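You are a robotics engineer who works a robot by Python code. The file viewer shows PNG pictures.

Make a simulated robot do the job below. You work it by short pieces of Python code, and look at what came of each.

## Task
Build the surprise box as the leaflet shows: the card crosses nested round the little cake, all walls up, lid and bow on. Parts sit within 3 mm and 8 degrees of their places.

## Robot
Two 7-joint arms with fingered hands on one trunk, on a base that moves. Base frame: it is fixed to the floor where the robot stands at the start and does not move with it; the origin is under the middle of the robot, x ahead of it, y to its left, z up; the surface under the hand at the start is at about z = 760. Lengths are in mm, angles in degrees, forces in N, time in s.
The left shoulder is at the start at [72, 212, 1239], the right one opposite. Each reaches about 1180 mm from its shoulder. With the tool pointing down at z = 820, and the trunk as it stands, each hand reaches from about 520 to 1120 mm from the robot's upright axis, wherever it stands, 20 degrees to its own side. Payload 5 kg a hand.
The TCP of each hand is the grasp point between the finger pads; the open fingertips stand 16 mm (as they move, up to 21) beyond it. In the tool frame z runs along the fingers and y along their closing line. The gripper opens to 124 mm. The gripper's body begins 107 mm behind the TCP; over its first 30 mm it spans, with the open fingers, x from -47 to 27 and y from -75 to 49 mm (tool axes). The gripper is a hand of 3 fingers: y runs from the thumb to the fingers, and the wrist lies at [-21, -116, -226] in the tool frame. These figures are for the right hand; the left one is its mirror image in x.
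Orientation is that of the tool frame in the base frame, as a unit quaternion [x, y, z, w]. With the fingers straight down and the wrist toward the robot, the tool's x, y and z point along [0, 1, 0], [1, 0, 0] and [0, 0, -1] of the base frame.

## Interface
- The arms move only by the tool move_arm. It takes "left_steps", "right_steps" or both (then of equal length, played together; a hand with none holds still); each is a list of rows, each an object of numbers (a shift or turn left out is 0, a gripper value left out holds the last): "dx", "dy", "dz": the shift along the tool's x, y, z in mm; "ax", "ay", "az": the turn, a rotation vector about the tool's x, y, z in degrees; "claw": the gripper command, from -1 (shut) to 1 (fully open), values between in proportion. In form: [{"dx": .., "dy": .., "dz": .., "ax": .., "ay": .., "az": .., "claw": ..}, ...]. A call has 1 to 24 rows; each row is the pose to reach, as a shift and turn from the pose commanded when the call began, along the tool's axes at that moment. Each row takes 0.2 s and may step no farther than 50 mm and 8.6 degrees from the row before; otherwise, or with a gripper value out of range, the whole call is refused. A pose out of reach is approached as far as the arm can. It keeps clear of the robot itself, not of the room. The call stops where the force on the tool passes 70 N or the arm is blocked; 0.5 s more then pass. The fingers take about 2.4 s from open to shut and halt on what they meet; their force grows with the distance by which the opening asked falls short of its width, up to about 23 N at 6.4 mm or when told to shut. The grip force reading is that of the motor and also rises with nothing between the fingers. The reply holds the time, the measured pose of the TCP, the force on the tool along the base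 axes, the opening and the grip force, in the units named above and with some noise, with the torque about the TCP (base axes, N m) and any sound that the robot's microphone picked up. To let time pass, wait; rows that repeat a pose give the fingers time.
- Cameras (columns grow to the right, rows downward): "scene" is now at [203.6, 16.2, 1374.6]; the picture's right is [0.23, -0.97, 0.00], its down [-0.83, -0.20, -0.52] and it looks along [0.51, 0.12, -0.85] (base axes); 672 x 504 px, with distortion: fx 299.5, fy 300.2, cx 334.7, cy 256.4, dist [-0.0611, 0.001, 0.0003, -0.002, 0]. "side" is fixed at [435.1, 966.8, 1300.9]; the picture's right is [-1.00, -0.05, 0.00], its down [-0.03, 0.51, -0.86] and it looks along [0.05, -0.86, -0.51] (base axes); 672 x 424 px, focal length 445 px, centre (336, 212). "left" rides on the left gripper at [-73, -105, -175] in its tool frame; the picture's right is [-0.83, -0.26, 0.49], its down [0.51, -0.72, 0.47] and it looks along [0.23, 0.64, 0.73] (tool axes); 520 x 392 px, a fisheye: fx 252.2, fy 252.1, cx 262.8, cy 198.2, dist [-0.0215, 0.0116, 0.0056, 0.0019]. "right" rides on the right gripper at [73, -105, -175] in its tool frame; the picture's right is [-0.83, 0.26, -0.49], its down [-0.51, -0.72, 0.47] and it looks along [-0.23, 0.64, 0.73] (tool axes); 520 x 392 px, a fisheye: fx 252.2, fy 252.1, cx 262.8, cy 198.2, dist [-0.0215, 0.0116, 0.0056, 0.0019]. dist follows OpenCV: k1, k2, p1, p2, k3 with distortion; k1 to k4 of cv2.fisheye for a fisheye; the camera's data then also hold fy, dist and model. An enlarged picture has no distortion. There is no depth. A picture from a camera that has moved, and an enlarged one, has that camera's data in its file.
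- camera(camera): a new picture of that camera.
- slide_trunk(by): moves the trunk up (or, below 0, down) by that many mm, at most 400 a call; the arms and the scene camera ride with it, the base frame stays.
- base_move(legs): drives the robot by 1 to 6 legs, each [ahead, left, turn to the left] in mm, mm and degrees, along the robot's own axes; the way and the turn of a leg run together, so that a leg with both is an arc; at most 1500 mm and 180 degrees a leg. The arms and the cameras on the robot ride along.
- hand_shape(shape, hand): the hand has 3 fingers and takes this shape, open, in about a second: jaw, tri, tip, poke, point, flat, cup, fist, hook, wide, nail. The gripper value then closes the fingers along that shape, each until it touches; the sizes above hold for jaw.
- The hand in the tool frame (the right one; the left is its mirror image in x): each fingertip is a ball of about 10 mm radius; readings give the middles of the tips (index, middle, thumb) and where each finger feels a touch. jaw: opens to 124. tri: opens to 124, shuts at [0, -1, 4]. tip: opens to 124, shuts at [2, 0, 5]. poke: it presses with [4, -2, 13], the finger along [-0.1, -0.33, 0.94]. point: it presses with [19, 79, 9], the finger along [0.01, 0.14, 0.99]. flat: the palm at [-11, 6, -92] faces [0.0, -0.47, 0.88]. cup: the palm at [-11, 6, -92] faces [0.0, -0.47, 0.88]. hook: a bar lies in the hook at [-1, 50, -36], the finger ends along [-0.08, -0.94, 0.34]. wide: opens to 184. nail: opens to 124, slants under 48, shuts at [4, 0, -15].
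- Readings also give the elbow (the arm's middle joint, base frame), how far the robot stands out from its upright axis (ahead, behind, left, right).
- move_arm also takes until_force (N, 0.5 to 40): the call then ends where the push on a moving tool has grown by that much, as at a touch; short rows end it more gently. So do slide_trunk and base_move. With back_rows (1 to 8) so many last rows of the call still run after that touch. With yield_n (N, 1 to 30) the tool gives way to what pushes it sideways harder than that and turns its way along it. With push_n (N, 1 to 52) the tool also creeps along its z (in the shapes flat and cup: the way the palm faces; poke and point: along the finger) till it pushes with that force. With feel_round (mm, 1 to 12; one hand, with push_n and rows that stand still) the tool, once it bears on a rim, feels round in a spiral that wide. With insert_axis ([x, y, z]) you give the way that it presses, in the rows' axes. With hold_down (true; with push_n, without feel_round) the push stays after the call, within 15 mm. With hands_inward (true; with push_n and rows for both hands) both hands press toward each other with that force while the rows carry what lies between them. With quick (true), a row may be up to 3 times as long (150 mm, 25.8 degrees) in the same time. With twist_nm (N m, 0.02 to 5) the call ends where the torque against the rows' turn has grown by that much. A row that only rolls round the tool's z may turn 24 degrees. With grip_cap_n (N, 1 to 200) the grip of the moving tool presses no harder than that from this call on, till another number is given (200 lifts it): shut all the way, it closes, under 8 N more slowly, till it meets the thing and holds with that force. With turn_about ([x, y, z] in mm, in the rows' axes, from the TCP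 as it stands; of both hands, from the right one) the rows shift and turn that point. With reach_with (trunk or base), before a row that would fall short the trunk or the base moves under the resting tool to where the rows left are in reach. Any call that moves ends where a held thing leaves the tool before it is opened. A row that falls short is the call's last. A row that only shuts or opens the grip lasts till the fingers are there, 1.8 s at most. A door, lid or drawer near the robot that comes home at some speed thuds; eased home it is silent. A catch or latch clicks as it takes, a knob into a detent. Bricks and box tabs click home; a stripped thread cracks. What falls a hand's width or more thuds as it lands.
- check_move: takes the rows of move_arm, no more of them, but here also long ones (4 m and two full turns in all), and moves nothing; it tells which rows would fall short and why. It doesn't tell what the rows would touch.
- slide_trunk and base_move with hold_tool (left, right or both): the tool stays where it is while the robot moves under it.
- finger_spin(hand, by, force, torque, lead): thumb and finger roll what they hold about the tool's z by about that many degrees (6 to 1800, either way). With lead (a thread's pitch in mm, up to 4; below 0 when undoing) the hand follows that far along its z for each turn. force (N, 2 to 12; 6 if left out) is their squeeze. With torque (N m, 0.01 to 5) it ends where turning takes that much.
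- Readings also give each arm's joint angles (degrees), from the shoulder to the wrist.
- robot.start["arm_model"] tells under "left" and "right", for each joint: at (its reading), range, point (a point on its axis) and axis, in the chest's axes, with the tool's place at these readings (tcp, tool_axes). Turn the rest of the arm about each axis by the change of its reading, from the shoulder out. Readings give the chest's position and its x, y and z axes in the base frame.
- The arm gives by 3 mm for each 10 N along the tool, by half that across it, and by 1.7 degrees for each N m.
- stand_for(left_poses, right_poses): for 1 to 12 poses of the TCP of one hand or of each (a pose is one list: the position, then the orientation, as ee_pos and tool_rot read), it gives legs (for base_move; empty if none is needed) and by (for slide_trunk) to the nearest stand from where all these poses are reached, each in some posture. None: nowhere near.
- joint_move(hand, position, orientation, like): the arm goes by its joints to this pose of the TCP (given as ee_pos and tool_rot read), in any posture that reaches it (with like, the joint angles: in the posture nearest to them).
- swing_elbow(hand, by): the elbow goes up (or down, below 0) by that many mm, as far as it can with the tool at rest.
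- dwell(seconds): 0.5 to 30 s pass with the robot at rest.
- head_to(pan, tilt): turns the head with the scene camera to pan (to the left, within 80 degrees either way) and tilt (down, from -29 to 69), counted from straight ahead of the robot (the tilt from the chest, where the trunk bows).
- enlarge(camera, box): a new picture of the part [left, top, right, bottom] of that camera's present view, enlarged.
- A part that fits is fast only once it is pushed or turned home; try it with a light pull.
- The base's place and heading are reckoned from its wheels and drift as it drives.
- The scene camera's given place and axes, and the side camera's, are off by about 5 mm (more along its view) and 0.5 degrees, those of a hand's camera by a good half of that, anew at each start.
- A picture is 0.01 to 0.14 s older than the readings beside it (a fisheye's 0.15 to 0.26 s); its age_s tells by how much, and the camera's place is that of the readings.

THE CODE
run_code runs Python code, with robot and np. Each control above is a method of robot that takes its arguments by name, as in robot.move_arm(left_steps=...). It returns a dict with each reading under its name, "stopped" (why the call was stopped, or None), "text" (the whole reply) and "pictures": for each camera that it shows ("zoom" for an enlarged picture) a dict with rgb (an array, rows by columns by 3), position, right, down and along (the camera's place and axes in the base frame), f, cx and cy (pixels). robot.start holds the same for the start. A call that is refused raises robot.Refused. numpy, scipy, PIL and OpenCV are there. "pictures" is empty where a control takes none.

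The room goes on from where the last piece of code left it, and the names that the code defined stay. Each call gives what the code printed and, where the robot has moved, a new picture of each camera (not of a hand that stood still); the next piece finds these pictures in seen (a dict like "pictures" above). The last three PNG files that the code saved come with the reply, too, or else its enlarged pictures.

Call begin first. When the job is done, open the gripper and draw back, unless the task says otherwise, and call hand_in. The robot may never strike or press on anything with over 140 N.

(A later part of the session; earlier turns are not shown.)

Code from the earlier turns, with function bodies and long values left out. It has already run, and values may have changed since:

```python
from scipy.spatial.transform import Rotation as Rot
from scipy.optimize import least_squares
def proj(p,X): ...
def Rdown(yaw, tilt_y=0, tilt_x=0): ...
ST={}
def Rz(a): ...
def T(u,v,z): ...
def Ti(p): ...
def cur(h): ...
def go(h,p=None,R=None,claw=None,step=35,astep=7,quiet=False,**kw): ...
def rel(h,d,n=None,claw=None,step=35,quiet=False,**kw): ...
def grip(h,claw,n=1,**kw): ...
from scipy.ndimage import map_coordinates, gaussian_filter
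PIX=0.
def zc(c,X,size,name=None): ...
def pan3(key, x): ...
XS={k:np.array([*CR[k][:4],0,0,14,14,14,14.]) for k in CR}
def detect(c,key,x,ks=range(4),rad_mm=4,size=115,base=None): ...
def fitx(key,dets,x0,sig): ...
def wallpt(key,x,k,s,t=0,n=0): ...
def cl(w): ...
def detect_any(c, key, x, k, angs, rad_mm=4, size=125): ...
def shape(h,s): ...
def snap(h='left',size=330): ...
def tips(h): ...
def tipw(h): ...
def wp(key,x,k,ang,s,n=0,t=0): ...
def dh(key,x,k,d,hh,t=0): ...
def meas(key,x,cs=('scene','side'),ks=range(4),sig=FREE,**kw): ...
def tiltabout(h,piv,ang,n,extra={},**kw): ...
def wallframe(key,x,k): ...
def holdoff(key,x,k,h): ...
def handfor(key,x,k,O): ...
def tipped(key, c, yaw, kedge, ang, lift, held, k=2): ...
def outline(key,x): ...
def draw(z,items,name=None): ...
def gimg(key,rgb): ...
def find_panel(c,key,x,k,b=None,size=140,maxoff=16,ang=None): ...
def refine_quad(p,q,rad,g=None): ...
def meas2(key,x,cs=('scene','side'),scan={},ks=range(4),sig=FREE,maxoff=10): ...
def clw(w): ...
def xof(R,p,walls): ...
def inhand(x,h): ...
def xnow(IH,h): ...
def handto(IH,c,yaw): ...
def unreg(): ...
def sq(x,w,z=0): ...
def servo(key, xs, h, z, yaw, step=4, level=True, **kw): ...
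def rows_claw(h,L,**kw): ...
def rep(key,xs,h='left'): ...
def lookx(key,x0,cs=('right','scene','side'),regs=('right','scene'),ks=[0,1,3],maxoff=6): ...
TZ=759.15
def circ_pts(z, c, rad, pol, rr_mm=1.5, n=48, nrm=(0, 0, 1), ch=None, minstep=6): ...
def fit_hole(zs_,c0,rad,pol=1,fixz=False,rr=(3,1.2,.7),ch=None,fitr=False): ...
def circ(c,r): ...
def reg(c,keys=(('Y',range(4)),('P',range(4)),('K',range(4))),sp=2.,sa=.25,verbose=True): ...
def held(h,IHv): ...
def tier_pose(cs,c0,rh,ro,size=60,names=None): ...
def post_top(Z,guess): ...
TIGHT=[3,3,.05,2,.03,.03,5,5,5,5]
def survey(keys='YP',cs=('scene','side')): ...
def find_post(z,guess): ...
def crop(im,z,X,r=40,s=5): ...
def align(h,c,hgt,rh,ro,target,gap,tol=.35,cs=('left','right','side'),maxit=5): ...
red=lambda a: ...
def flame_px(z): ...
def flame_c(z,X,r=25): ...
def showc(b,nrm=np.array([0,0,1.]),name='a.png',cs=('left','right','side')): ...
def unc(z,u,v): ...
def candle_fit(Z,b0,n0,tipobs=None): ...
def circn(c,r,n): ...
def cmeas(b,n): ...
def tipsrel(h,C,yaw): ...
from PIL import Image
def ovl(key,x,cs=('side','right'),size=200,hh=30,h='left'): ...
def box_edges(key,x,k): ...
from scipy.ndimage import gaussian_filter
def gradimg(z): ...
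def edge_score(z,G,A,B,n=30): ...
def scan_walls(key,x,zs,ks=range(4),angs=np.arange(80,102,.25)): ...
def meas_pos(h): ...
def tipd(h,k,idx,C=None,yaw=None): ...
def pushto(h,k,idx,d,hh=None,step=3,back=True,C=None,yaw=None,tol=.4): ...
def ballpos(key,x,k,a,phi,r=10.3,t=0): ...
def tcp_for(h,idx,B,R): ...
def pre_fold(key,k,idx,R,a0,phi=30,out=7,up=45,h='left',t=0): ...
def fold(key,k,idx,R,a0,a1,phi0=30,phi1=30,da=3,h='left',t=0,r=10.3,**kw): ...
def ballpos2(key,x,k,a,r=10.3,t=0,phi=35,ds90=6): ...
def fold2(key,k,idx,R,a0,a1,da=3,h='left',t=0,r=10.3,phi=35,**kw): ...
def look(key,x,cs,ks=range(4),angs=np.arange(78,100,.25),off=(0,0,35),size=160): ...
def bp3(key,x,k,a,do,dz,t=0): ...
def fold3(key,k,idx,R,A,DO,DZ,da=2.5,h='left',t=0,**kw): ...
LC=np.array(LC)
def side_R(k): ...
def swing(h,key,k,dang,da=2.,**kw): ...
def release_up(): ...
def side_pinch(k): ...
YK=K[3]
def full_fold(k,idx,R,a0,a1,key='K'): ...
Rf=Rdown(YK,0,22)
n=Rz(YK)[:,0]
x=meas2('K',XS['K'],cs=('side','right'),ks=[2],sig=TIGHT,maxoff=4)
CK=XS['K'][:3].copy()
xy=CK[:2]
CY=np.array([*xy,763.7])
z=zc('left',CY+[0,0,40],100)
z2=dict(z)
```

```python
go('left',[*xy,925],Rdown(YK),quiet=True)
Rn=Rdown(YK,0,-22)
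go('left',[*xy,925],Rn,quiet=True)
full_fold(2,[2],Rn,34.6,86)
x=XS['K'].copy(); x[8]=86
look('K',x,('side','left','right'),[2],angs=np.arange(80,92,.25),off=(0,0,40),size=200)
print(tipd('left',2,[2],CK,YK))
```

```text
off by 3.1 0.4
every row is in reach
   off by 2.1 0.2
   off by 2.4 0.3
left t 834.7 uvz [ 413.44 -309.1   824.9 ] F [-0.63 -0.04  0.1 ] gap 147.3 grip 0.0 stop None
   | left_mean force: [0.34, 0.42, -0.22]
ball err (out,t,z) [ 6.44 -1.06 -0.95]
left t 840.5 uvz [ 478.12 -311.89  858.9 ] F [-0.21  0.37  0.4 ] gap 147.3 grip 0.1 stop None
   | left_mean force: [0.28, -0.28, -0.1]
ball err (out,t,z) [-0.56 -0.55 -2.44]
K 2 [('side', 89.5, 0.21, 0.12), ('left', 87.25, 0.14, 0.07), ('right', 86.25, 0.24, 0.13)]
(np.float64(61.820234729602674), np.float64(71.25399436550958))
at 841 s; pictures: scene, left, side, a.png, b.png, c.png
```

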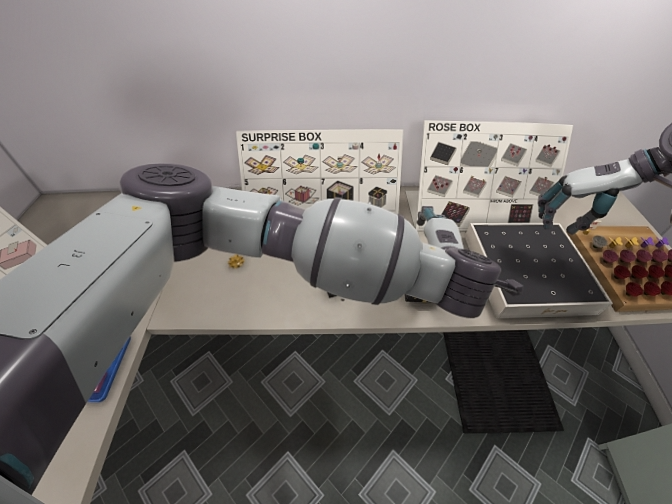

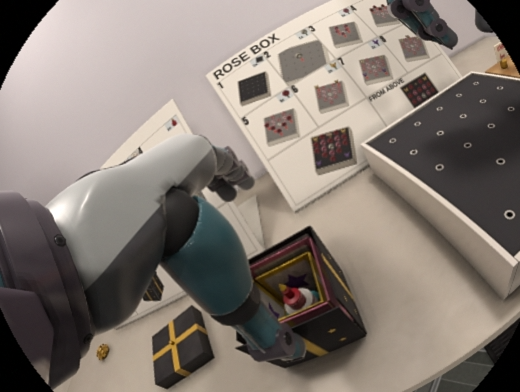

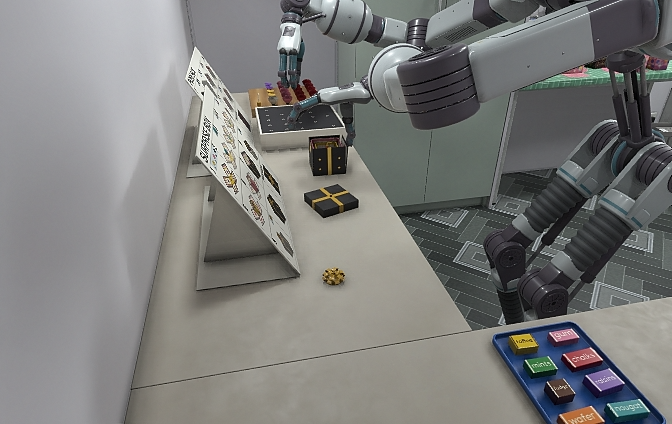

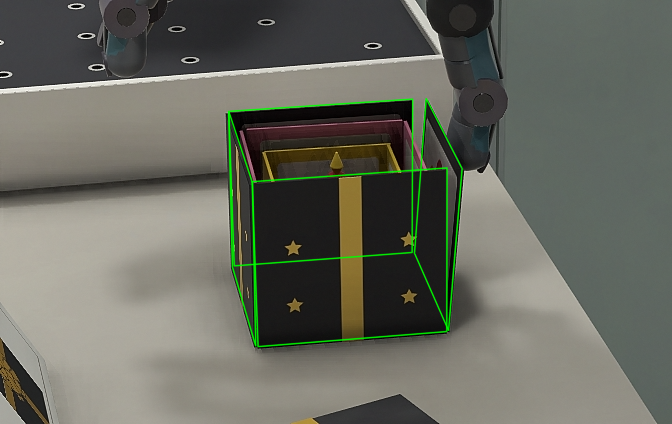

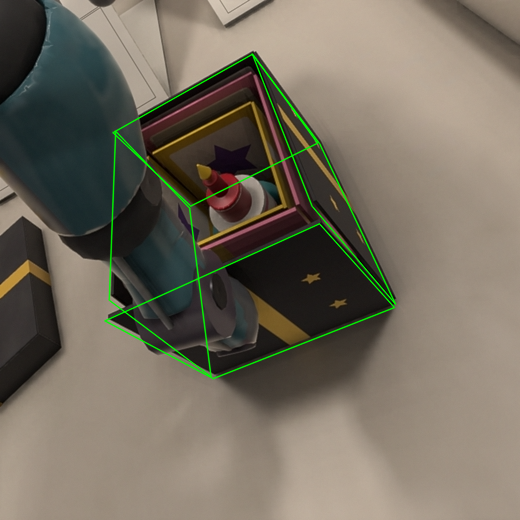

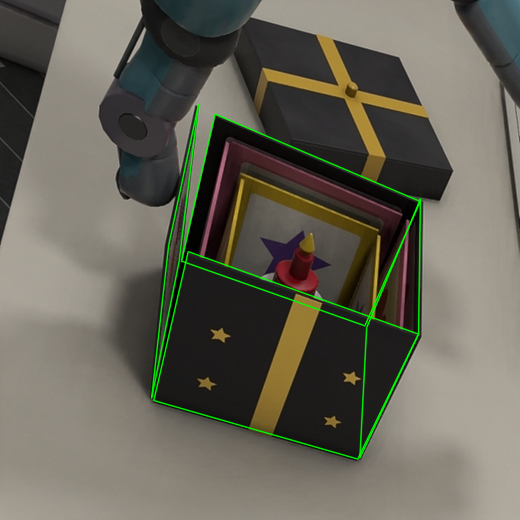

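```python
pushto('left',2,[2],55.2,hh=73,C=CK,yaw=YK,back=False)
n=Rz(YK+180)[:,0]
rel('left',n*12,step=6,quiet=True); rel('left',[0,0,50],quiet=True)
XS['K'][8]=90.7
go('left',[*xy,930],Rdown(YK),quiet=True)
go('left',T(480,-200,950),Rdown(YK-70),quiet=True)
look('K',XS['K'],('scene','left','right'),angs=np.arange(87,95,.25),off=(0,0,45),size=150)
```

```text
wall 2 tip d,h [53.71 72.38] n 4
   off by 3.4 0.2
K 0 [('scene', 89.25, 0.24, 0.21), ('left', 90.0, 0.24, 0.17), ('right', 89.5, 0.24, 0.2)]
K 1 [('scene', 93.25, 0.24, 0.08), ('left', 91.25, 0.24, 0.09), ('right', 93.0, 0.23, 0.04)]
K 2 [('scene', 91.75, 0.24, 0.15), ('left', 91.75, 0.23, 0.08), ('right', 91.75, 0.23, 0.09)]
K 3 [('scene', 91.0, 0.24, 0.15), ('left', 92.25, 0.24, 0.04), ('right', 90.5, 0.23, 0.1)]
at 850 s; pictures: scene, left, side, a.png, b.png, c.png
```

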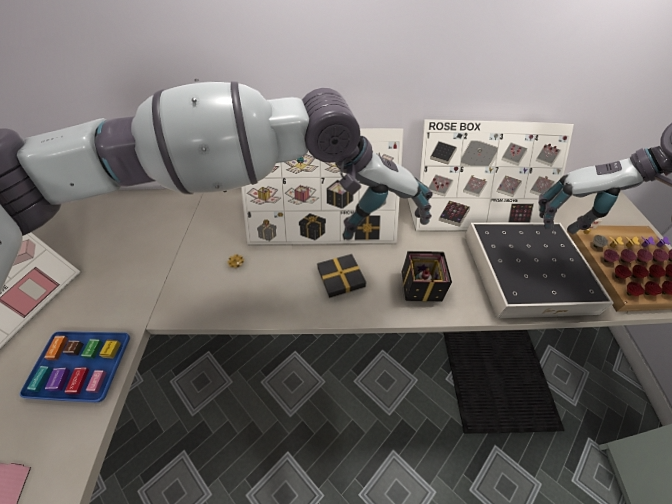

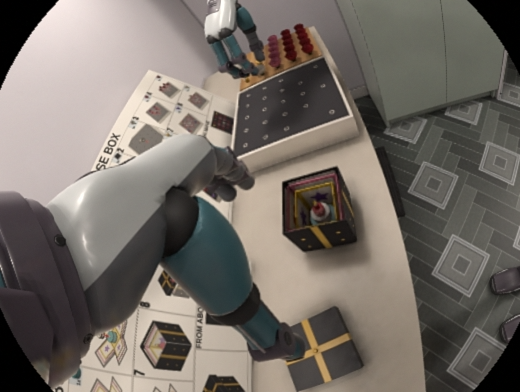

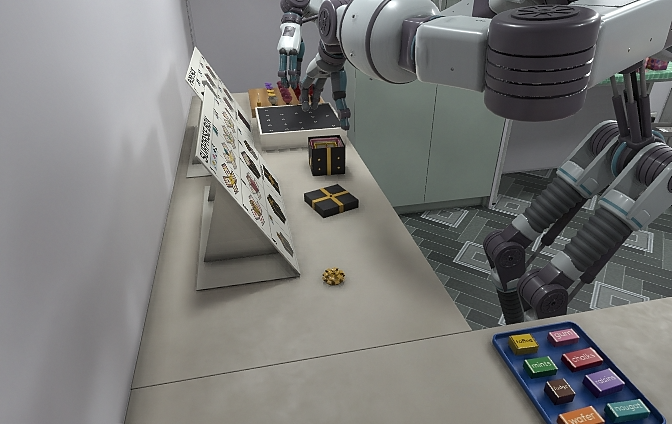

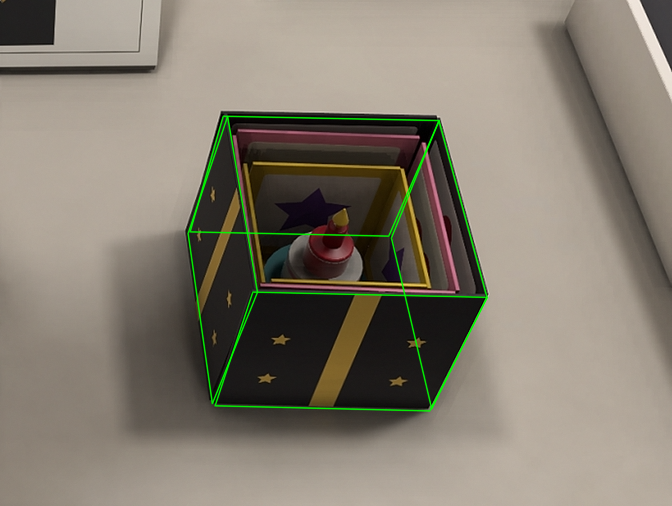

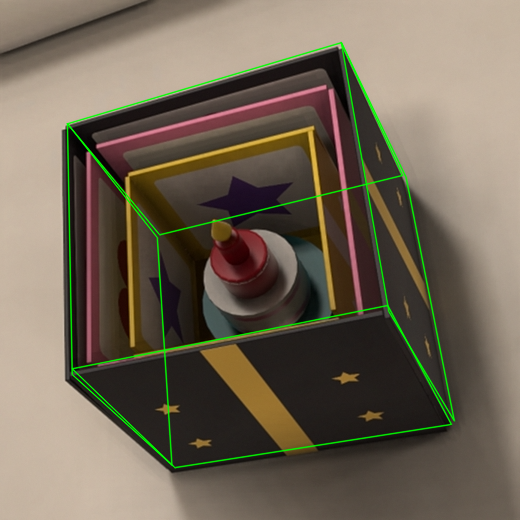

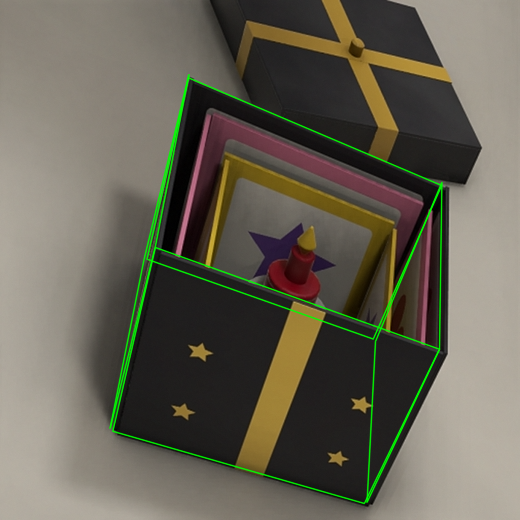

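```python
def edge_pts(z,A,B,rad,n=24,thr=.03,pol=None,m=.08):
    G=z.get('G1')
    if G is None:
        g=(z['rgb'].astype(float)/255)@np.array([.5,.4,.1]); G=(gaussian_filter(g,1.,order=(0,1)),gaussian_filter(g,1.,order=(1,0))); z['G1']=G
    s=np.linspace(m,1-m,n); Q=A+(B-A)*s[:,None]; q=proj(z,Q)-PIX
    d=q[-1]-q[0]; L_=np.linalg.norm(d)
    if L_<6: return []
    d/=L_; nn=np.array([d[1],-d[0]]); sc=z['f']/((Q.mean(0)-z['position'])@z['along'])
    if pol is not None:   # pol: a 3D point on the brighter side
        nn=nn*np.sign(nn@(proj(z,pol)[0]-PIX-q.mean(0)))
    o=np.arange(-rad*sc,rad*sc+.01,.25); P_=q[:,None]+o[None,:,None]*nn
    Hh,W_=G[0].shape
    v=sum(map_coordinates(G[i],[P_[...,1],P_[...,0]],order=1,mode='constant')*nn[i] for i in range(2))
    if pol is None: v=np.abs(v)
    out=[]
    for i in range(n):
        j=v[i].argmax()
        if v[i,j]>thr and 0<j<len(o)-1 and 2<P_[i,j,0]<W_-3 and 2<P_[i,j,1]<Hh-3: out.append((s[i],P_[i,j]+PIX,nn,sc))
    return out
def fit_model(segf,x0,zs,sig,rads=(3,1.5,.8),verbose=True,thr=.02):
    x=np.array(x0,float); sig=np.array(sig,float)
    for rad in rads:
        obs=[]
        for c,z in zs.items():
            S_=segf(x,z['position'])
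            for key,(A_,B_,pol) in S_.items():
                e=edge_pts(z,A_,B_,rad,pol=pol,n=int(np.clip(np.linalg.norm(B_-A_)/3,5,24)),thr=thr)
                if len(e)>=3: obs.append((c,key,np.array([a[0] for a in e]),np.array([a[1] for a in e]),e[0][2],e[0][3]))
        def res(xx,full=False):
            S_=segf(xx,None); o=[]
            for c,key,s,q,nn,sc in obs:
                A_,B_,_=S_[key]; o.append((proj(zs[c],A_+(B_-A_)*s[:,None])-q)@nn/sc)
            return o if full else np.concatenate(o+[(xx-x0)/sig*.15])
        x=least_squares(res,x,loss='cauchy',f_scale=.15,x_scale=np.minimum(sig,1)).x
    if verbose:
        rs=res(x,True)
        print({c:(sum(len(r) for r,o in zip(rs,obs) if o[0]==c),round(float(np.median(np.abs(np.concatenate([r for r,o in zip(rs,obs) if o[0]==c] or [[0]])))),2)) for c in zs})
    return x
def poseR(x): return Rot.from_euler('ZYX',x[3:6],degrees=True).as_matrix()
def lid_segs(x,cp):
    # x: top centre(3), yaw,pitch,roll, half, height, ribbon half width
    R_=poseR(x); a,hh,w=x[6:9]; S_={}
    top=cp is None or (cp-x[:3])@R_[:,2]>0
    vis=[cp is None or (cp-x[:3])@(R_@Rz(90*k))[:,0]>a+8 for k in range(4)]
    hid=[cp is None or (cp-x[:3])@(R_@Rz(90*k))[:,0]<a-8 for k in range(4)]
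    for k in range(4):
        M=R_@Rz(90*k); f=lambda *p: x[:3]+M@np.array(p)
        if hid[k]: S_['t',k]=(f(a,-a,0),f(a,a,0),f(a+5,0,0))
        if vis[k]:
            S_['b',k]=(f(a,-a,-hh),f(a,a,-hh),f(a,0,-hh-5))
            for sg in (-1,1): S_['r',k,sg]=(f(a,sg*w,0),f(a,sg*w,-hh),f(a,0,-hh/2))
        if (vis[k] and hid[(k+1)%4]): S_['v',k,0]=(f(a,a,0),f(a,a,-hh),f(a,a+5,-hh/2))
        if (hid[k] and vis[(k+1)%4]): S_['v',k,1]=(f(a,a,0),f(a,a,-hh),f(a+5,a,-hh/2))
        for sg in (-1,1): S_['tr',k,sg]=(f(12,sg*w,0),f(a,sg*w,0),f(30,0,0))
    return S_
def show_model(segf,x,zs,extra=[]):
    for (c,z),n in zip(zs.items(),'abc'):
        draw(z,[(np.array([A_,B_]),(0,255,0)) for A_,B_,_ in segf(x,z['position']).values()]+extra,n+'.png')
unreg()
c0=LC.mean(0); zsL={c:zc(c,c0-[0,0,8],150) for c in ('scene','side','left','right')}
XL=np.array([*c0,34.1,0,0,48.3,21,5.])
for c in zsL: 
    xx=fit_model(lid_segs,XL,{c:zsL[c]},[3,3,.01,3,.01,.01,1,1,1]); print(c,Ti(xx[:3]),xx[3:])
XL=fit_model(lid_segs,XL,{c:zsL[c] for c in ('scene','side')},[3,3,2,3,.01,.01,1,1,1]); print(Ti(XL[:3]),XL[3:])
show_model(lid_segs,XL,zsL)
```

```text
{'scene': (226, 0.07)}
scene [ 488.47 -108.22  780.27] [34.    0.    0.   48.53 21.64  5.02]
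{'side': (234, 0.1)}
side [ 487.61 -109.55  780.27] [34.02 -0.01  0.   48.38 21.72  5.07]
{'left': (177, 0.05)}
left [ 487.9  -108.11  780.27] [33.85  0.   -0.   48.36 21.88  4.94]
{'right': (206, 0.12)}
right [ 487.93 -107.21  780.27] [34.02  0.21 -0.   48.35 21.65  5.08]
{'scene': (226, 0.07), 'side': (234, 0.1)}
[ 487.87 -108.22  781.04] [33.99 -0.    0.07 48.43 21.62  5.04]
at 850 s; pictures: a.png, b.png, c.png
```

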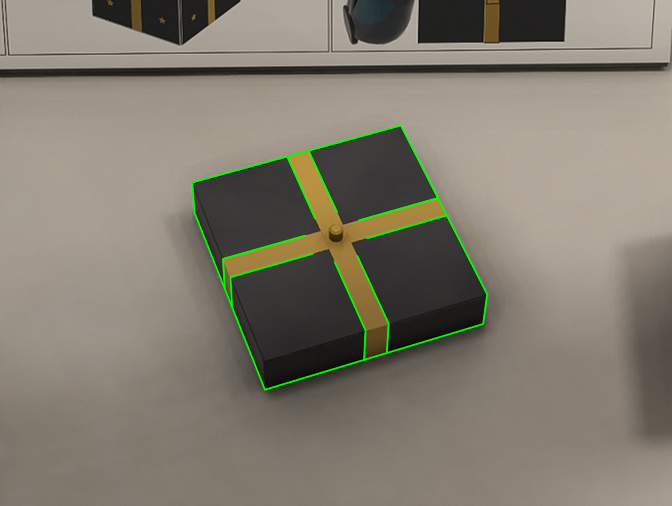

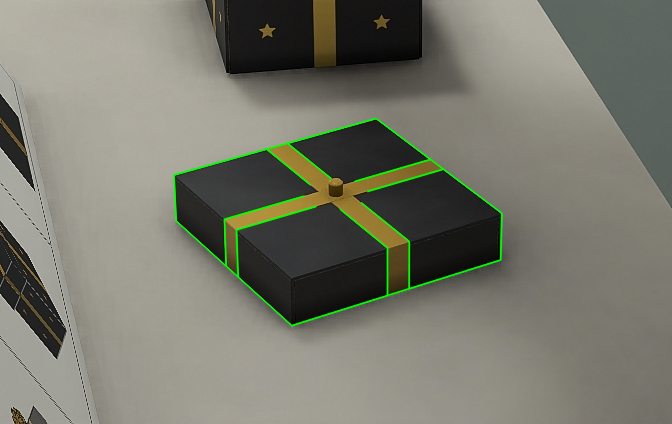

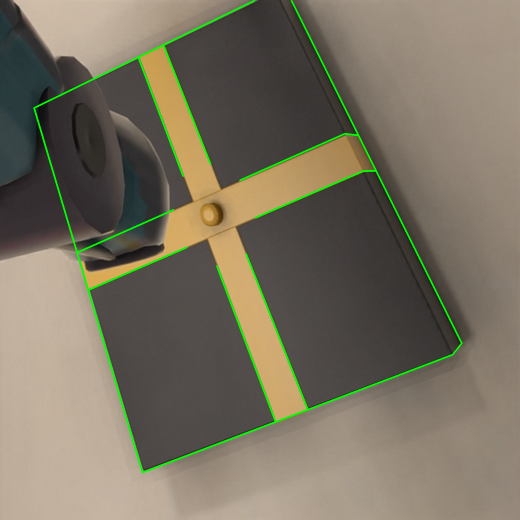

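```python
def box_segs(x,cp):
    # x: centre x,y,zbottom, yaw, bottom outer half, top outer d0..d3, height, ribbon half
    R_=Rz(x[3]); b=x[4]; D=x[5:9]; Ht=x[9]; w=x[10]; S_={}
    vis=[cp is None or (cp-x[:3])@(R_@Rz(90*k))[:,0]>b+8 for k in range(4)]
    hid=[cp is None or (cp-x[:3])@(R_@Rz(90*k))[:,0]<b-8 for k in range(4)]
    for k in range(4):
        M=R_@Rz(90*k); f=lambda *p: x[:3]+M@np.array(p)
        if hid[k]: S_['t',k]=(f(D[k],-42,Ht),f(D[k],42,Ht),f(D[k]+5,0,Ht))
        if vis[k]:
            S_['b',k]=(f(b,-42,1.),f(b,42,1.),f(b,0,-5))
            for sg in (-1,1): S_['r',k,sg]=(f(b+(D[k]-b)*.04,sg*w,3),f(b+(D[k]-b)*.7,sg*w,Ht*.7),f(b,0,Ht/2))
    return S_
c0=CK+[1.3,0,45]; zsB={c:zc(c,c0,150) for c in ('scene','side','left','right')}
XB=np.array([CK[0]+1.3,CK[1]+.3,TZ,12.8,46.3,45.5,43.7,45.5,45.3,81.5,5.])
for c in zsB: 
    xx=fit_model(box_segs,XB,{c:zsB[c]},[3,3,.01,3,.3,1,1,1,1,.3,1]); print(c,Ti(xx[:3]),xx[3:])
XB=fit_model(box_segs,XB,zsB,[3,3,.5,3,1,2,2,2,2,1,1]); print(Ti(XB[:3]),XB[3:])
show_model(box_segs,XB,{c:zsB[c] for c in ('scene','side','right')})
```

```text
{'scene': (161, 0.07)}
scene [ 460.86 -311.42  759.15] [12.82 45.72 44.9  42.94 45.52 44.93 81.45  5.07]
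{'side': (159, 0.1)}
side [ 461.02 -310.71  759.15] [12.98 45.44 45.36 43.52 45.32 43.53 81.38  5.04]
{'left': (149, 0.04)}
left [ 460.39 -310.6   759.15] [12.72 45.48 44.7  42.65 45.3  44.25 81.44  5.07]
{'right': (106, 0.07)}
right [ 460.55 -311.12  759.15] [12.72 46.24 45.16 40.02 45.5  45.71 81.45  5.07]
{'scene': (157, 0.1), 'side': (158, 0.11), 'left': (122, 0.1), 'right': (104, 0.06)}
[ 460.68 -311.4   758.94] [12.72 45.7  45.42 43.   45.44 45.47 80.57  5.07]
at 850 s; pictures: a.png, b.png, c.png
```

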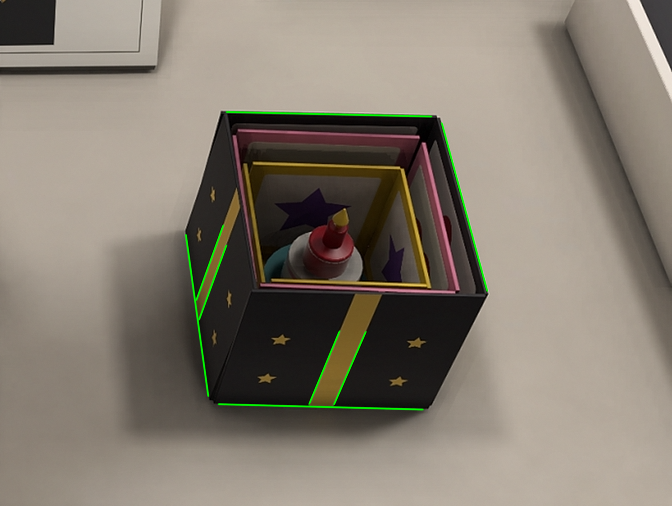

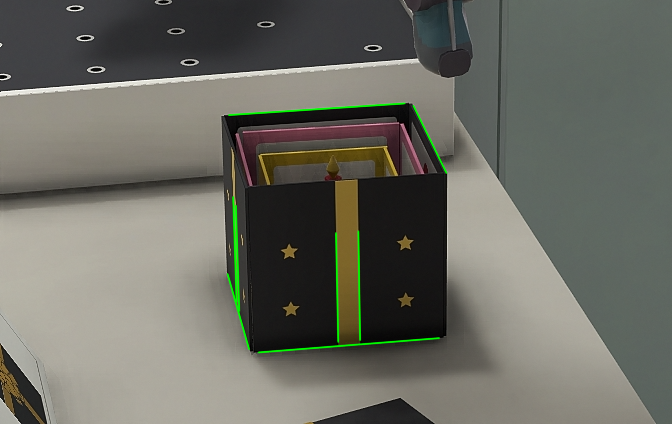

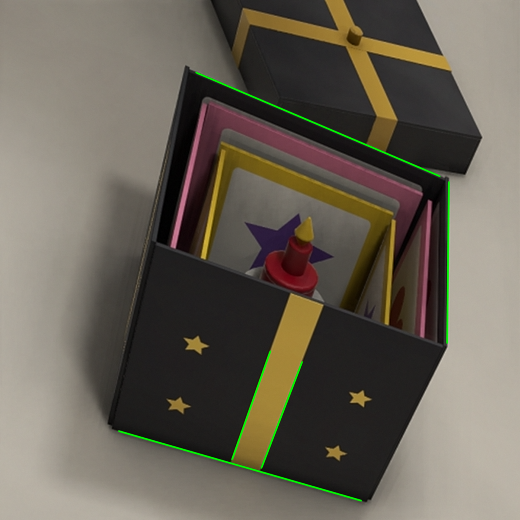

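```python
shape('left','tri')
RL=Rdown(XL[3]); pL=XL[:3].copy()
go('left',[pL[0],pL[1],900],RL,claw=cl(116),quiet=True)
go('left',[pL[0],pL[1],800],RL,quiet=True); print(tipsrel('left',pL,XL[3]))
go('left',[pL[0],pL[1],777.3],RL,step=5); print(tipsrel('left',pL,XL[3]))
z=zc('side',pL,220,'a.png'); z=zc('left',pL,220,'b.png')
```

```text
tri 116.6 [[-12.0, 70.9, 4.1], [12.7, 72.3, 5.2], [0.3, -71.5, 2.9]]
   off by 3.6 0.1
[[ 67.71 -11.62  14.19]
 [ 68.59  14.77  14.28]
 [-68.94   2.33  16.3 ]]
left t 857.1 uvz [ 489.36 -109.28  777.7 ] F [ 0.17  0.27 -0.8 ] gap 115.7 grip 0.0 stop None
   | left_mean force: [0.29, -0.1, -0.42]
[[ 69.15 -14.32  -7.64]
 [ 69.8   12.09  -7.65]
 [-67.63  -1.57  -6.83]]
at 857 s; pictures: scene, left, side, a.png, b.png
```

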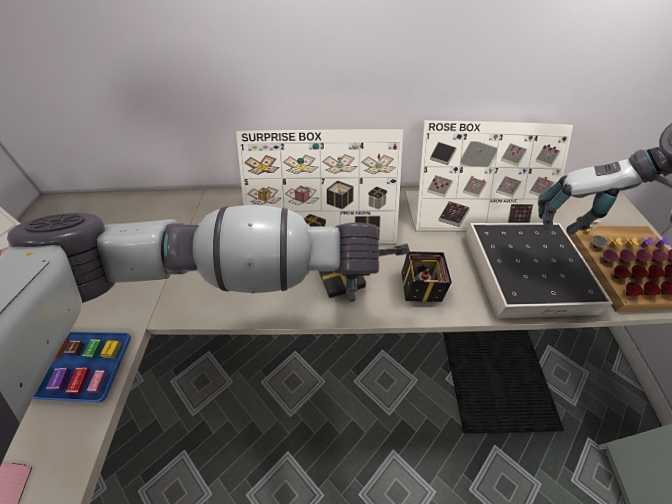

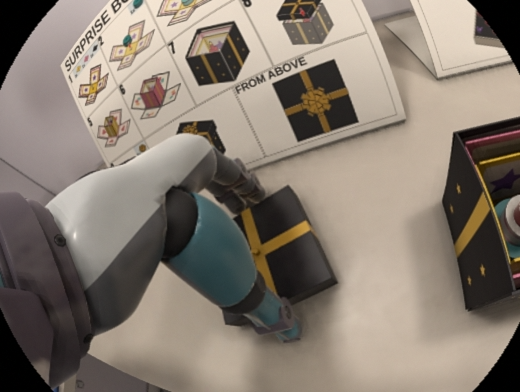

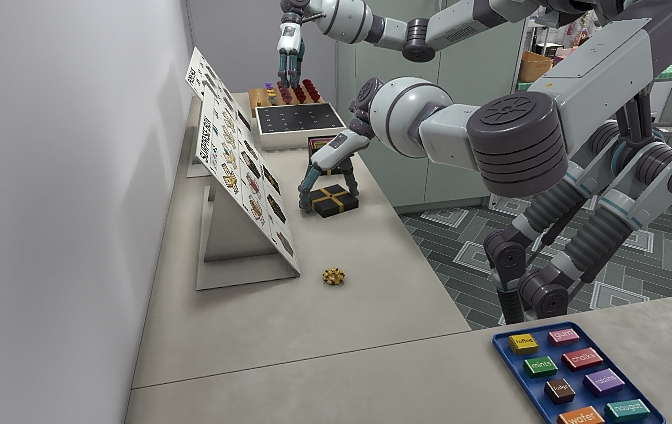

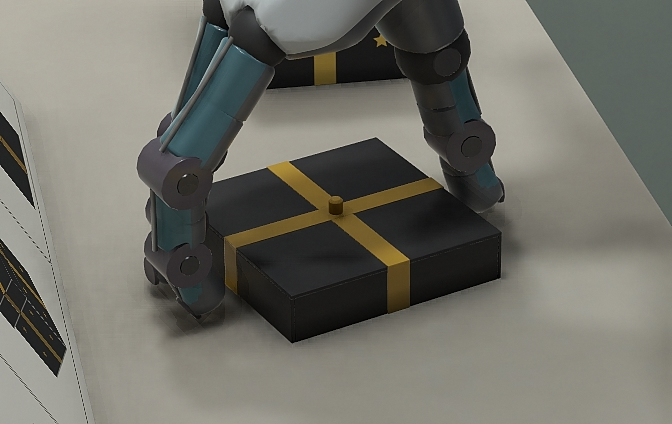

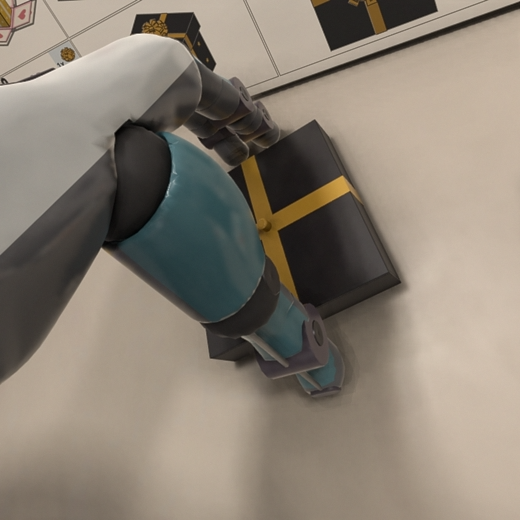

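```python
rel('left',[0,0,-1.5],quiet=True)
r=grip('left',cl(84),4,grip_cap_n=6); print(tipsrel('left',pL,XL[3]))
rel('left',[0,0,30],step=8); rel('left',[0,0,70],step=25)
def measured(h): return np.array(ST[h+'_ee_pos'],float),Rot.from_quat(ST[h+'_tool_rot']).as_matrix()
pm,Rm=measured('left')
x0=XL.copy(); x0[:3]=pm+[0,0,4.3]
zs={c:zc(c,x0[:3]-[0,0,8],150) for c in ('side','right','left')}
xl=fit_model(lid_segs,x0,zs,[3,3,3,3,3,3,.01,.01,.01]); print(Ti(xl[:3]),xl[3:6], 'in hand',Rm.T@(xl[:3]-pm))
show_model(lid_segs,xl,zs)
```

```text
left t 859.3 uvz [ 489.48 -108.8   775.4 ] F [-0.32 -0.02  1.1 ] gap 94.1 grip 6.0 stop None
   | left_mean force: [0.16, 0.31, 0.64]
   | left_touch: [[-11.9, 49.4, 4.8], [13.9, 50.7, 7.4], [0.4, -48.1, 4.2]]
[[ 57.33 -13.06  -9.94]
 [ 57.8   12.34 -10.63]
 [-55.74  -1.09  -9.55]]
left t 860.6 uvz [ 489.38 -109.18  804.9 ] F [0.1  0.39 0.3 ] gap 94.1 grip 6.4 stop None
   | left_mean force: [-0.03, -0.15, -0.04]
   | left_touch: [[-11.9, 48.7, 4.6], [13.7, 49.0, 4.0], [-0.8, -48.0, 4.0]]
left t 861.8 uvz [ 488.16 -109.49  874.3 ] F [-0.05  0.22 -0.2 ] gap 94.1 grip 6.0 stop None
   | left_mean force: [-0.27, 0.0, -0.02]
   | left_touch: [[-11.5, 48.7, 5.1], [12.8, 49.1, 5.3], [0.2, -48.8, 3.5]]
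{'side': (159, 0.07), 'right': (178, 0.08), 'left': (85, 0.3)}
[ 488.52 -107.69  879.56] [34.13  0.31  0.56] in hand [ 1.56  0.98 -5.25]
at 862 s; pictures: scene, left, side, a.png, b.png, c.png
```

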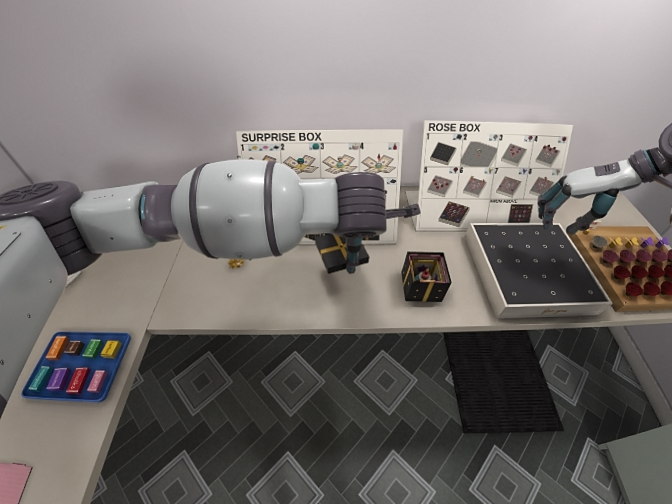

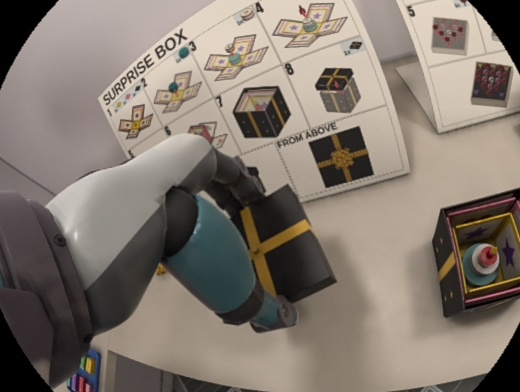

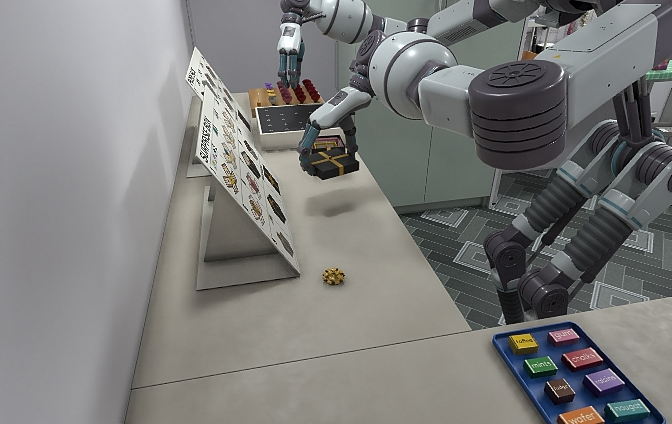

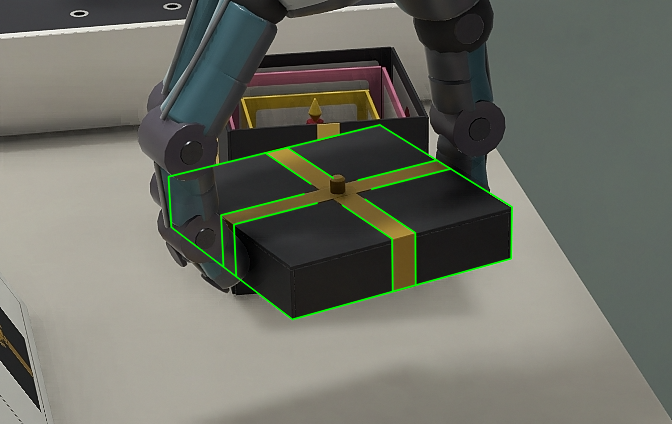

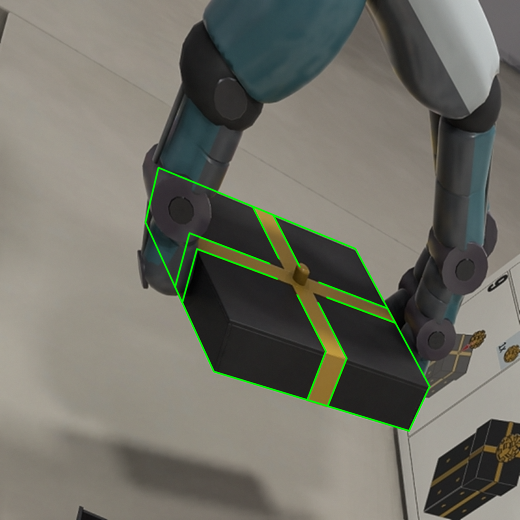

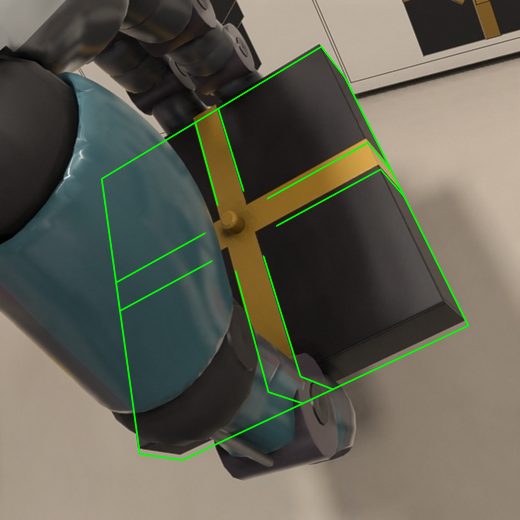

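```python
IHL=(Rm.T@(xl[:3]-pm),Rm.T@poseR(xl))
def hand_for(c,Rl_): 
    Rh=Rl_@IHL[1].T; return np.array(c)-Rh@IHL[0],Rh
def lid_now():
    pm,Rm=measured('left'); x=XL.copy(); x[:3]=pm+Rm@IHL[0]; x[3:6]=Rot.from_matrix(Rm@IHL[1]).as_euler('ZYX',degrees=True); return x
TB=XB[:3]+Rz(XB[3])@np.array([0,-.5,0]); RIM=839.8
p,R=hand_for([TB[0],TB[1],RIM+21.6+35],Rz(XB[3]))
pc,Rc=cur('left'); go('left',[pc[0],pc[1],p[2]],Rc,quiet=True); go('left',p,R,step=25,quiet=True)
p,R=hand_for([TB[0],TB[1],RIM+21.6+8],Rz(XB[3])); go('left',p,R,step=7)
def box_low(x,cp):
    S_=box_segs(x,cp); return S_ if cp is None else {k:v for k,v in S_.items() if k[0]!='t'}
def both(cs=('side','right','left'),show=True):
    zs={c:zc(c,np.array([TB[0],TB[1],815]),170) for c in cs}; x0=lid_now(); out={}
    for c,z in zs.items():
        xb=fit_model(box_low,XB,{c:z},[3,3,.01,3,.01,.01,.01,.01,.01,.01,.01],verbose=False)
        xl=fit_model(lid_segs,x0,{c:z},[3,3,.01,3,1,1,.01,.01,.01],verbose=False); out[c]=(xb,xl)
        print(c,'box',Ti(xb[:3])[:2],round(xb[3],2),'lid',Ti(xl[:3]),xl[3:6],' lid-box',(xl[:3]-xb[:3])[:2]@Rz(xb[3])[:2,:2],round(xl[3]-xb[3],2))
    xb=fit_model(box_low,XB,zs,[3,3,.01,3,.01,.01,.01,.01,.01,.01,.01]); xl=fit_model(lid_segs,x0,zs,[3,3,3,3,3,3,.01,.01,.01])
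    print('all box',Ti(xb[:3])[:2],round(xb[3],2),'lid',Ti(xl[:3]),xl[3:6],' lid-box',(xl[:3]-xb[:3])[:2]@Rz(xb[3])[:2,:2],round(xl[3]-xb[3],2),'| kin',Ti(x0[:3]),x0[3:6])
    if show:
        for (c,z),n in zip(zs.items(),'abc'):
            draw(z,[(np.array([A_,B_]),(0,255,0)) for A_,B_,_ in lid_segs(out[c][1],z['position']).values()]+[(np.array([A_,B_]),(0,255,255)) for A_,B_,_ in box_low(out[c][0],z['position']).values()],n+'.png')
    return xb,xl,out
xb,xl,out=both()
```

```text
off by 3.1 0.1
   off by 3.8 0.3
left t 866.4 uvz [ 460.08 -314.11  863.  ] F [ 0.49  0.29 -0.1 ] gap 94.1 grip 5.8 stop None
   | left_mean force: [-0.22, 0.41, -0.61]
   | left_touch: [[-12.0, 49.8, 5.4], [13.6, 49.1, 4.6], [-0.1, -47.8, 4.2]]
side box [ 460.73 -311.38] 12.82 lid [ 459.4  -314.48  868.25] [12.66  0.1   0.46]  lid-box [-1.23 -3.14] -0.16
right box [ 460.54 -311.61] 12.75 lid [ 459.9  -310.94  868.25] [12.51  0.03 -0.07]  lid-box [-0.67  0.65] -0.24
left box [ 462.55 -310.93] 13.0 lid [ 461.56 -311.45  868.25] [12.71  0.04  0.11]  lid-box [-0.98 -0.55] -0.29
{'side': (115, 0.11), 'right': (54, 0.06), 'left': (54, 0.07)}
{'side': (136, 0.13), 'right': (152, 0.08), 'left': (79, 0.39)}
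all box [ 460.64 -311.4 ] 12.67 lid [ 459.74 -312.09  869.06] [12.62  0.12 -0.06]  lid-box [-0.88 -0.71] -0.05 | kin [ 461.05 -312.55  868.25] [12.74  0.18  0.3 ]
at 866 s; pictures: scene, left, side, a.png, b.png, c.png
```

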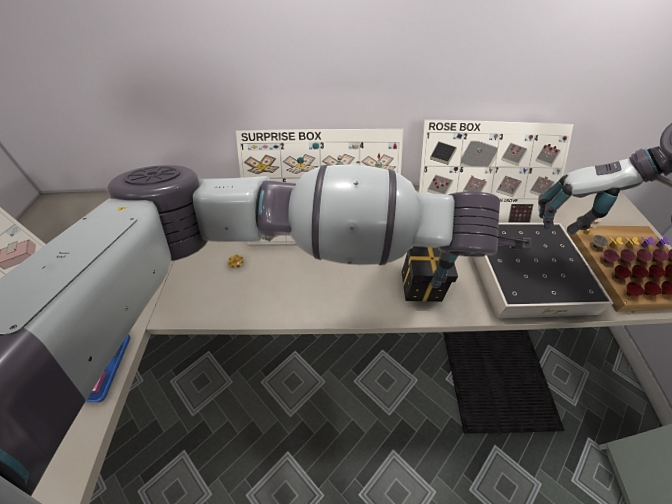

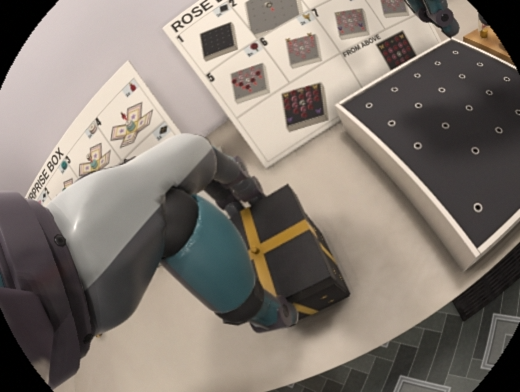

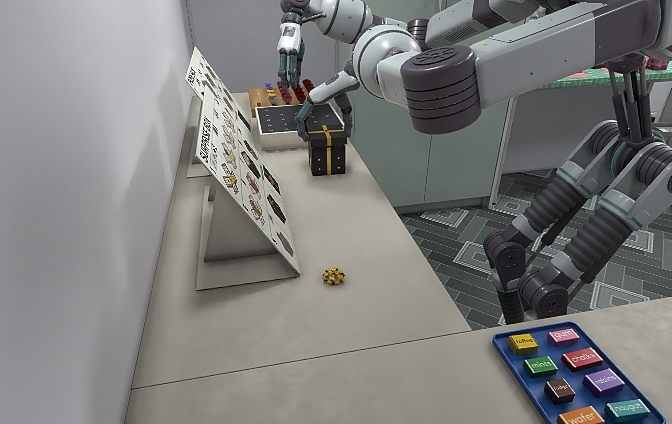

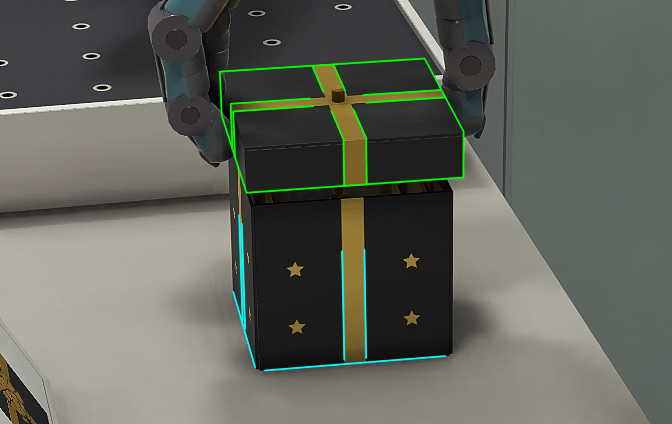

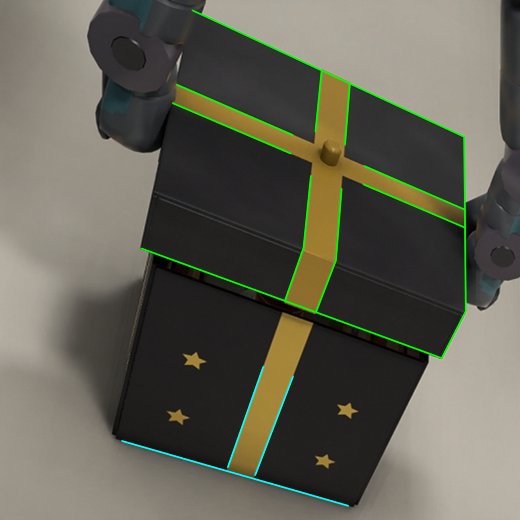

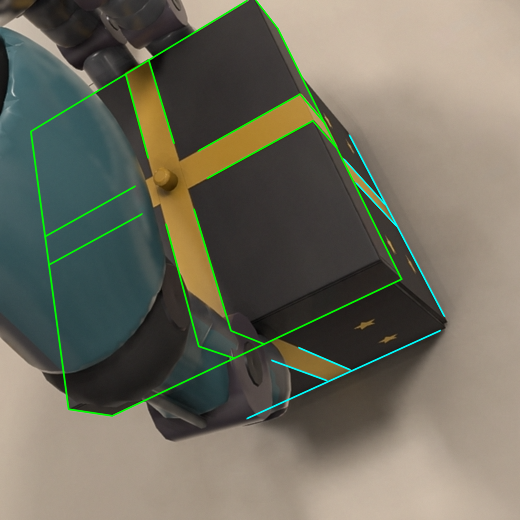

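```python
IHL=(lambda pm,Rm:(Rm.T@(xl[:3]-pm),Rm.T@poseR(xl)))(*measured('left'))
rel('left',Rz(XB[3])@np.array([.9,.1,-5.3]),step=1.5)
xb,xl,out=both()
```

```text
left t 867.7 uvz [ 460.45 -313.49  858.1 ] F [ 0.95  0.48 -0.3 ] gap 94.1 grip 6.1 stop None
   | left_mean force: [-0.07, -0.09, -0.36]
   | left_touch: [[-12.1, 48.3, 4.3], [12.7, 48.8, 5.2], [-0.1, -48.5, 4.2]]
side box [ 460.73 -311.37] 12.82 lid [ 460.68 -311.62  864.16] [12.59  0.12  0.6 ]  lid-box [-0.05 -0.25] -0.22
right box [ 460.73 -311.42] 12.64 lid [ 460.44 -312.04  864.16] [12.49  0.02 -0.26]  lid-box [-0.27 -0.63] -0.16
left box [ 460.57 -311.08] 13.07 lid [ 459.65 -311.98  864.16] [13.03  0.81  0.57]  lid-box [-0.89 -0.93] -0.04
{'side': (115, 0.11), 'right': (54, 0.08), 'left': (97, 0.14)}
{'side': (137, 0.1), 'right': (151, 0.09), 'left': (108, 0.14)}
all box [ 460.7  -311.17] 12.74 lid [ 460.52 -311.89  864.01] [12.63  0.08  0.12]  lid-box [-0.15 -0.72] -0.11 | kin [ 460.11 -311.46  864.16] [12.62  0.12 -0.06]
at 868 s; pictures: scene, left, side, a.png, b.png, c.png
```

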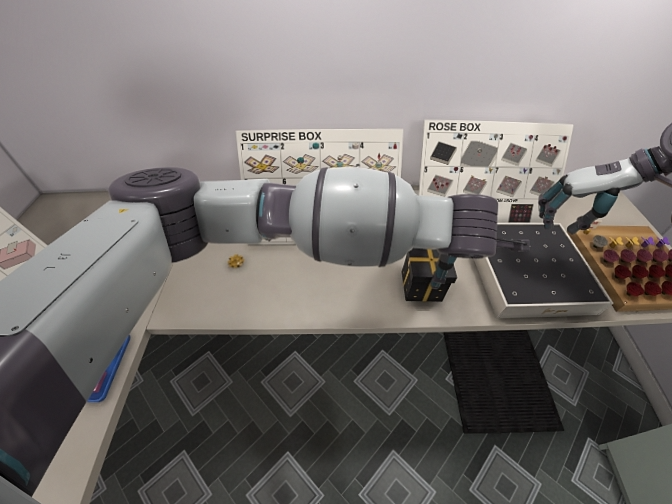

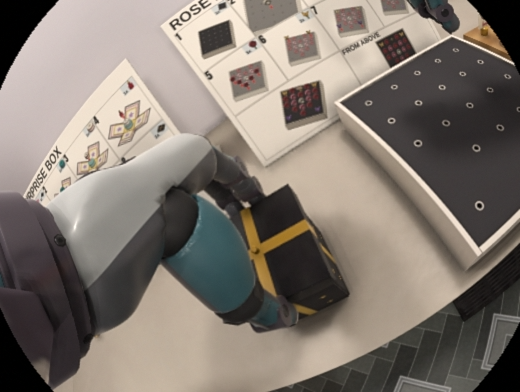

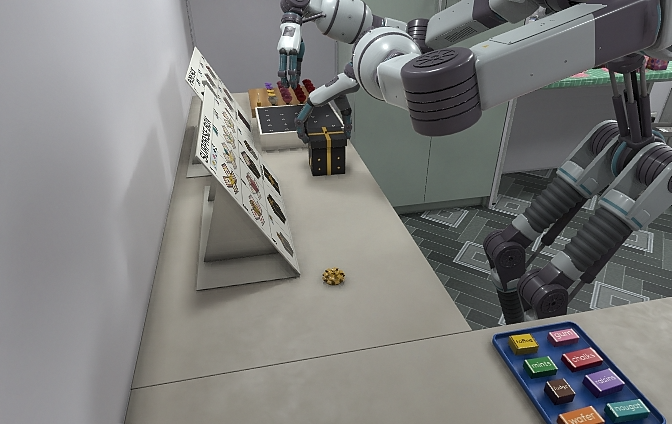

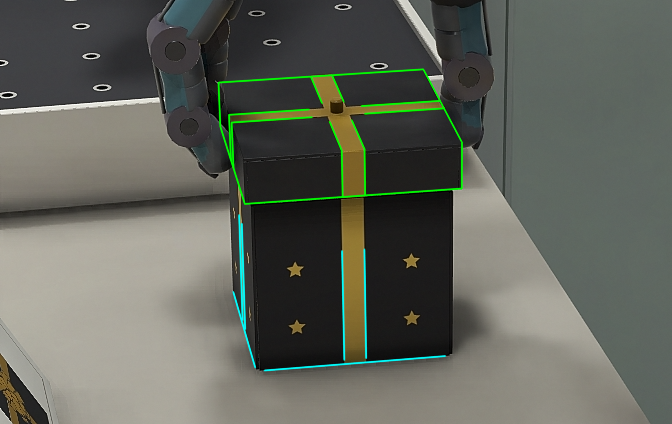

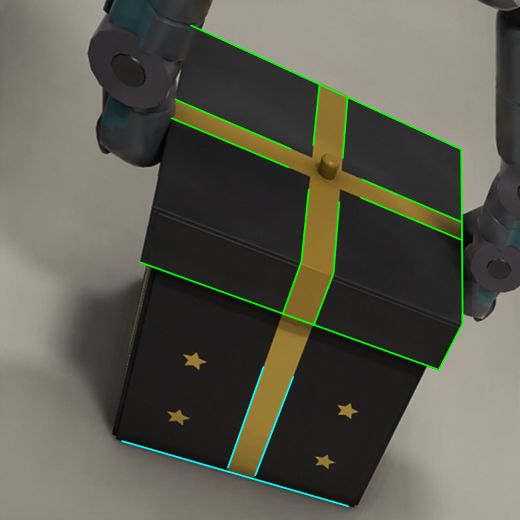

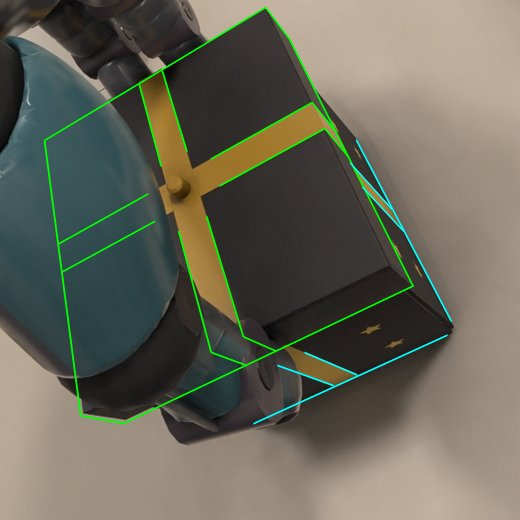

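```python
r=rel('left',[0,0,-8],n=8,until_force=1.5)
xb,xl,out=both()
```

```text
left t 869.7 uvz [ 461.44 -313.64  850.3 ] F [ 1.41 -0.16 -0.3 ] gap 94.1 grip 5.6 stop None
   | left_touch: [[-11.9, 49.6, 5.0], [13.3, 48.9, 5.1], [-0.5, -48.0, 4.1]]
side box [ 460.74 -311.37] 12.82 lid [ 461.54 -309.16  856.36] [12.6   0.12  0.65]  lid-box [0.73 2.23] -0.22
right box [ 460.6  -311.65] 12.69 lid [ 460.69 -311.74  856.36] [12.48 -0.01 -0.23]  lid-box [ 0.09 -0.09] -0.21
left box [ 461.67 -312.08] 13.02 lid [ 461.15 -312.66  856.36] [12.99  0.97  0.93]  lid-box [-0.51 -0.6 ] -0.02
{'side': (113, 0.13), 'right': (58, 0.15), 'left': (55, 0.13)}
{'side': (158, 0.1), 'right': (151, 0.14), 'left': (42, 0.25)}
all box [ 460.53 -312.04] 12.71 lid [ 461.15 -310.82  855.69] [12.71  0.09  0.13]  lid-box [0.58 1.24] -0.01 | kin [ 461.1  -311.62  856.36] [12.62  0.12 -0.06]
at 870 s; pictures: scene, left, side, a.png, b.png, c.png
```

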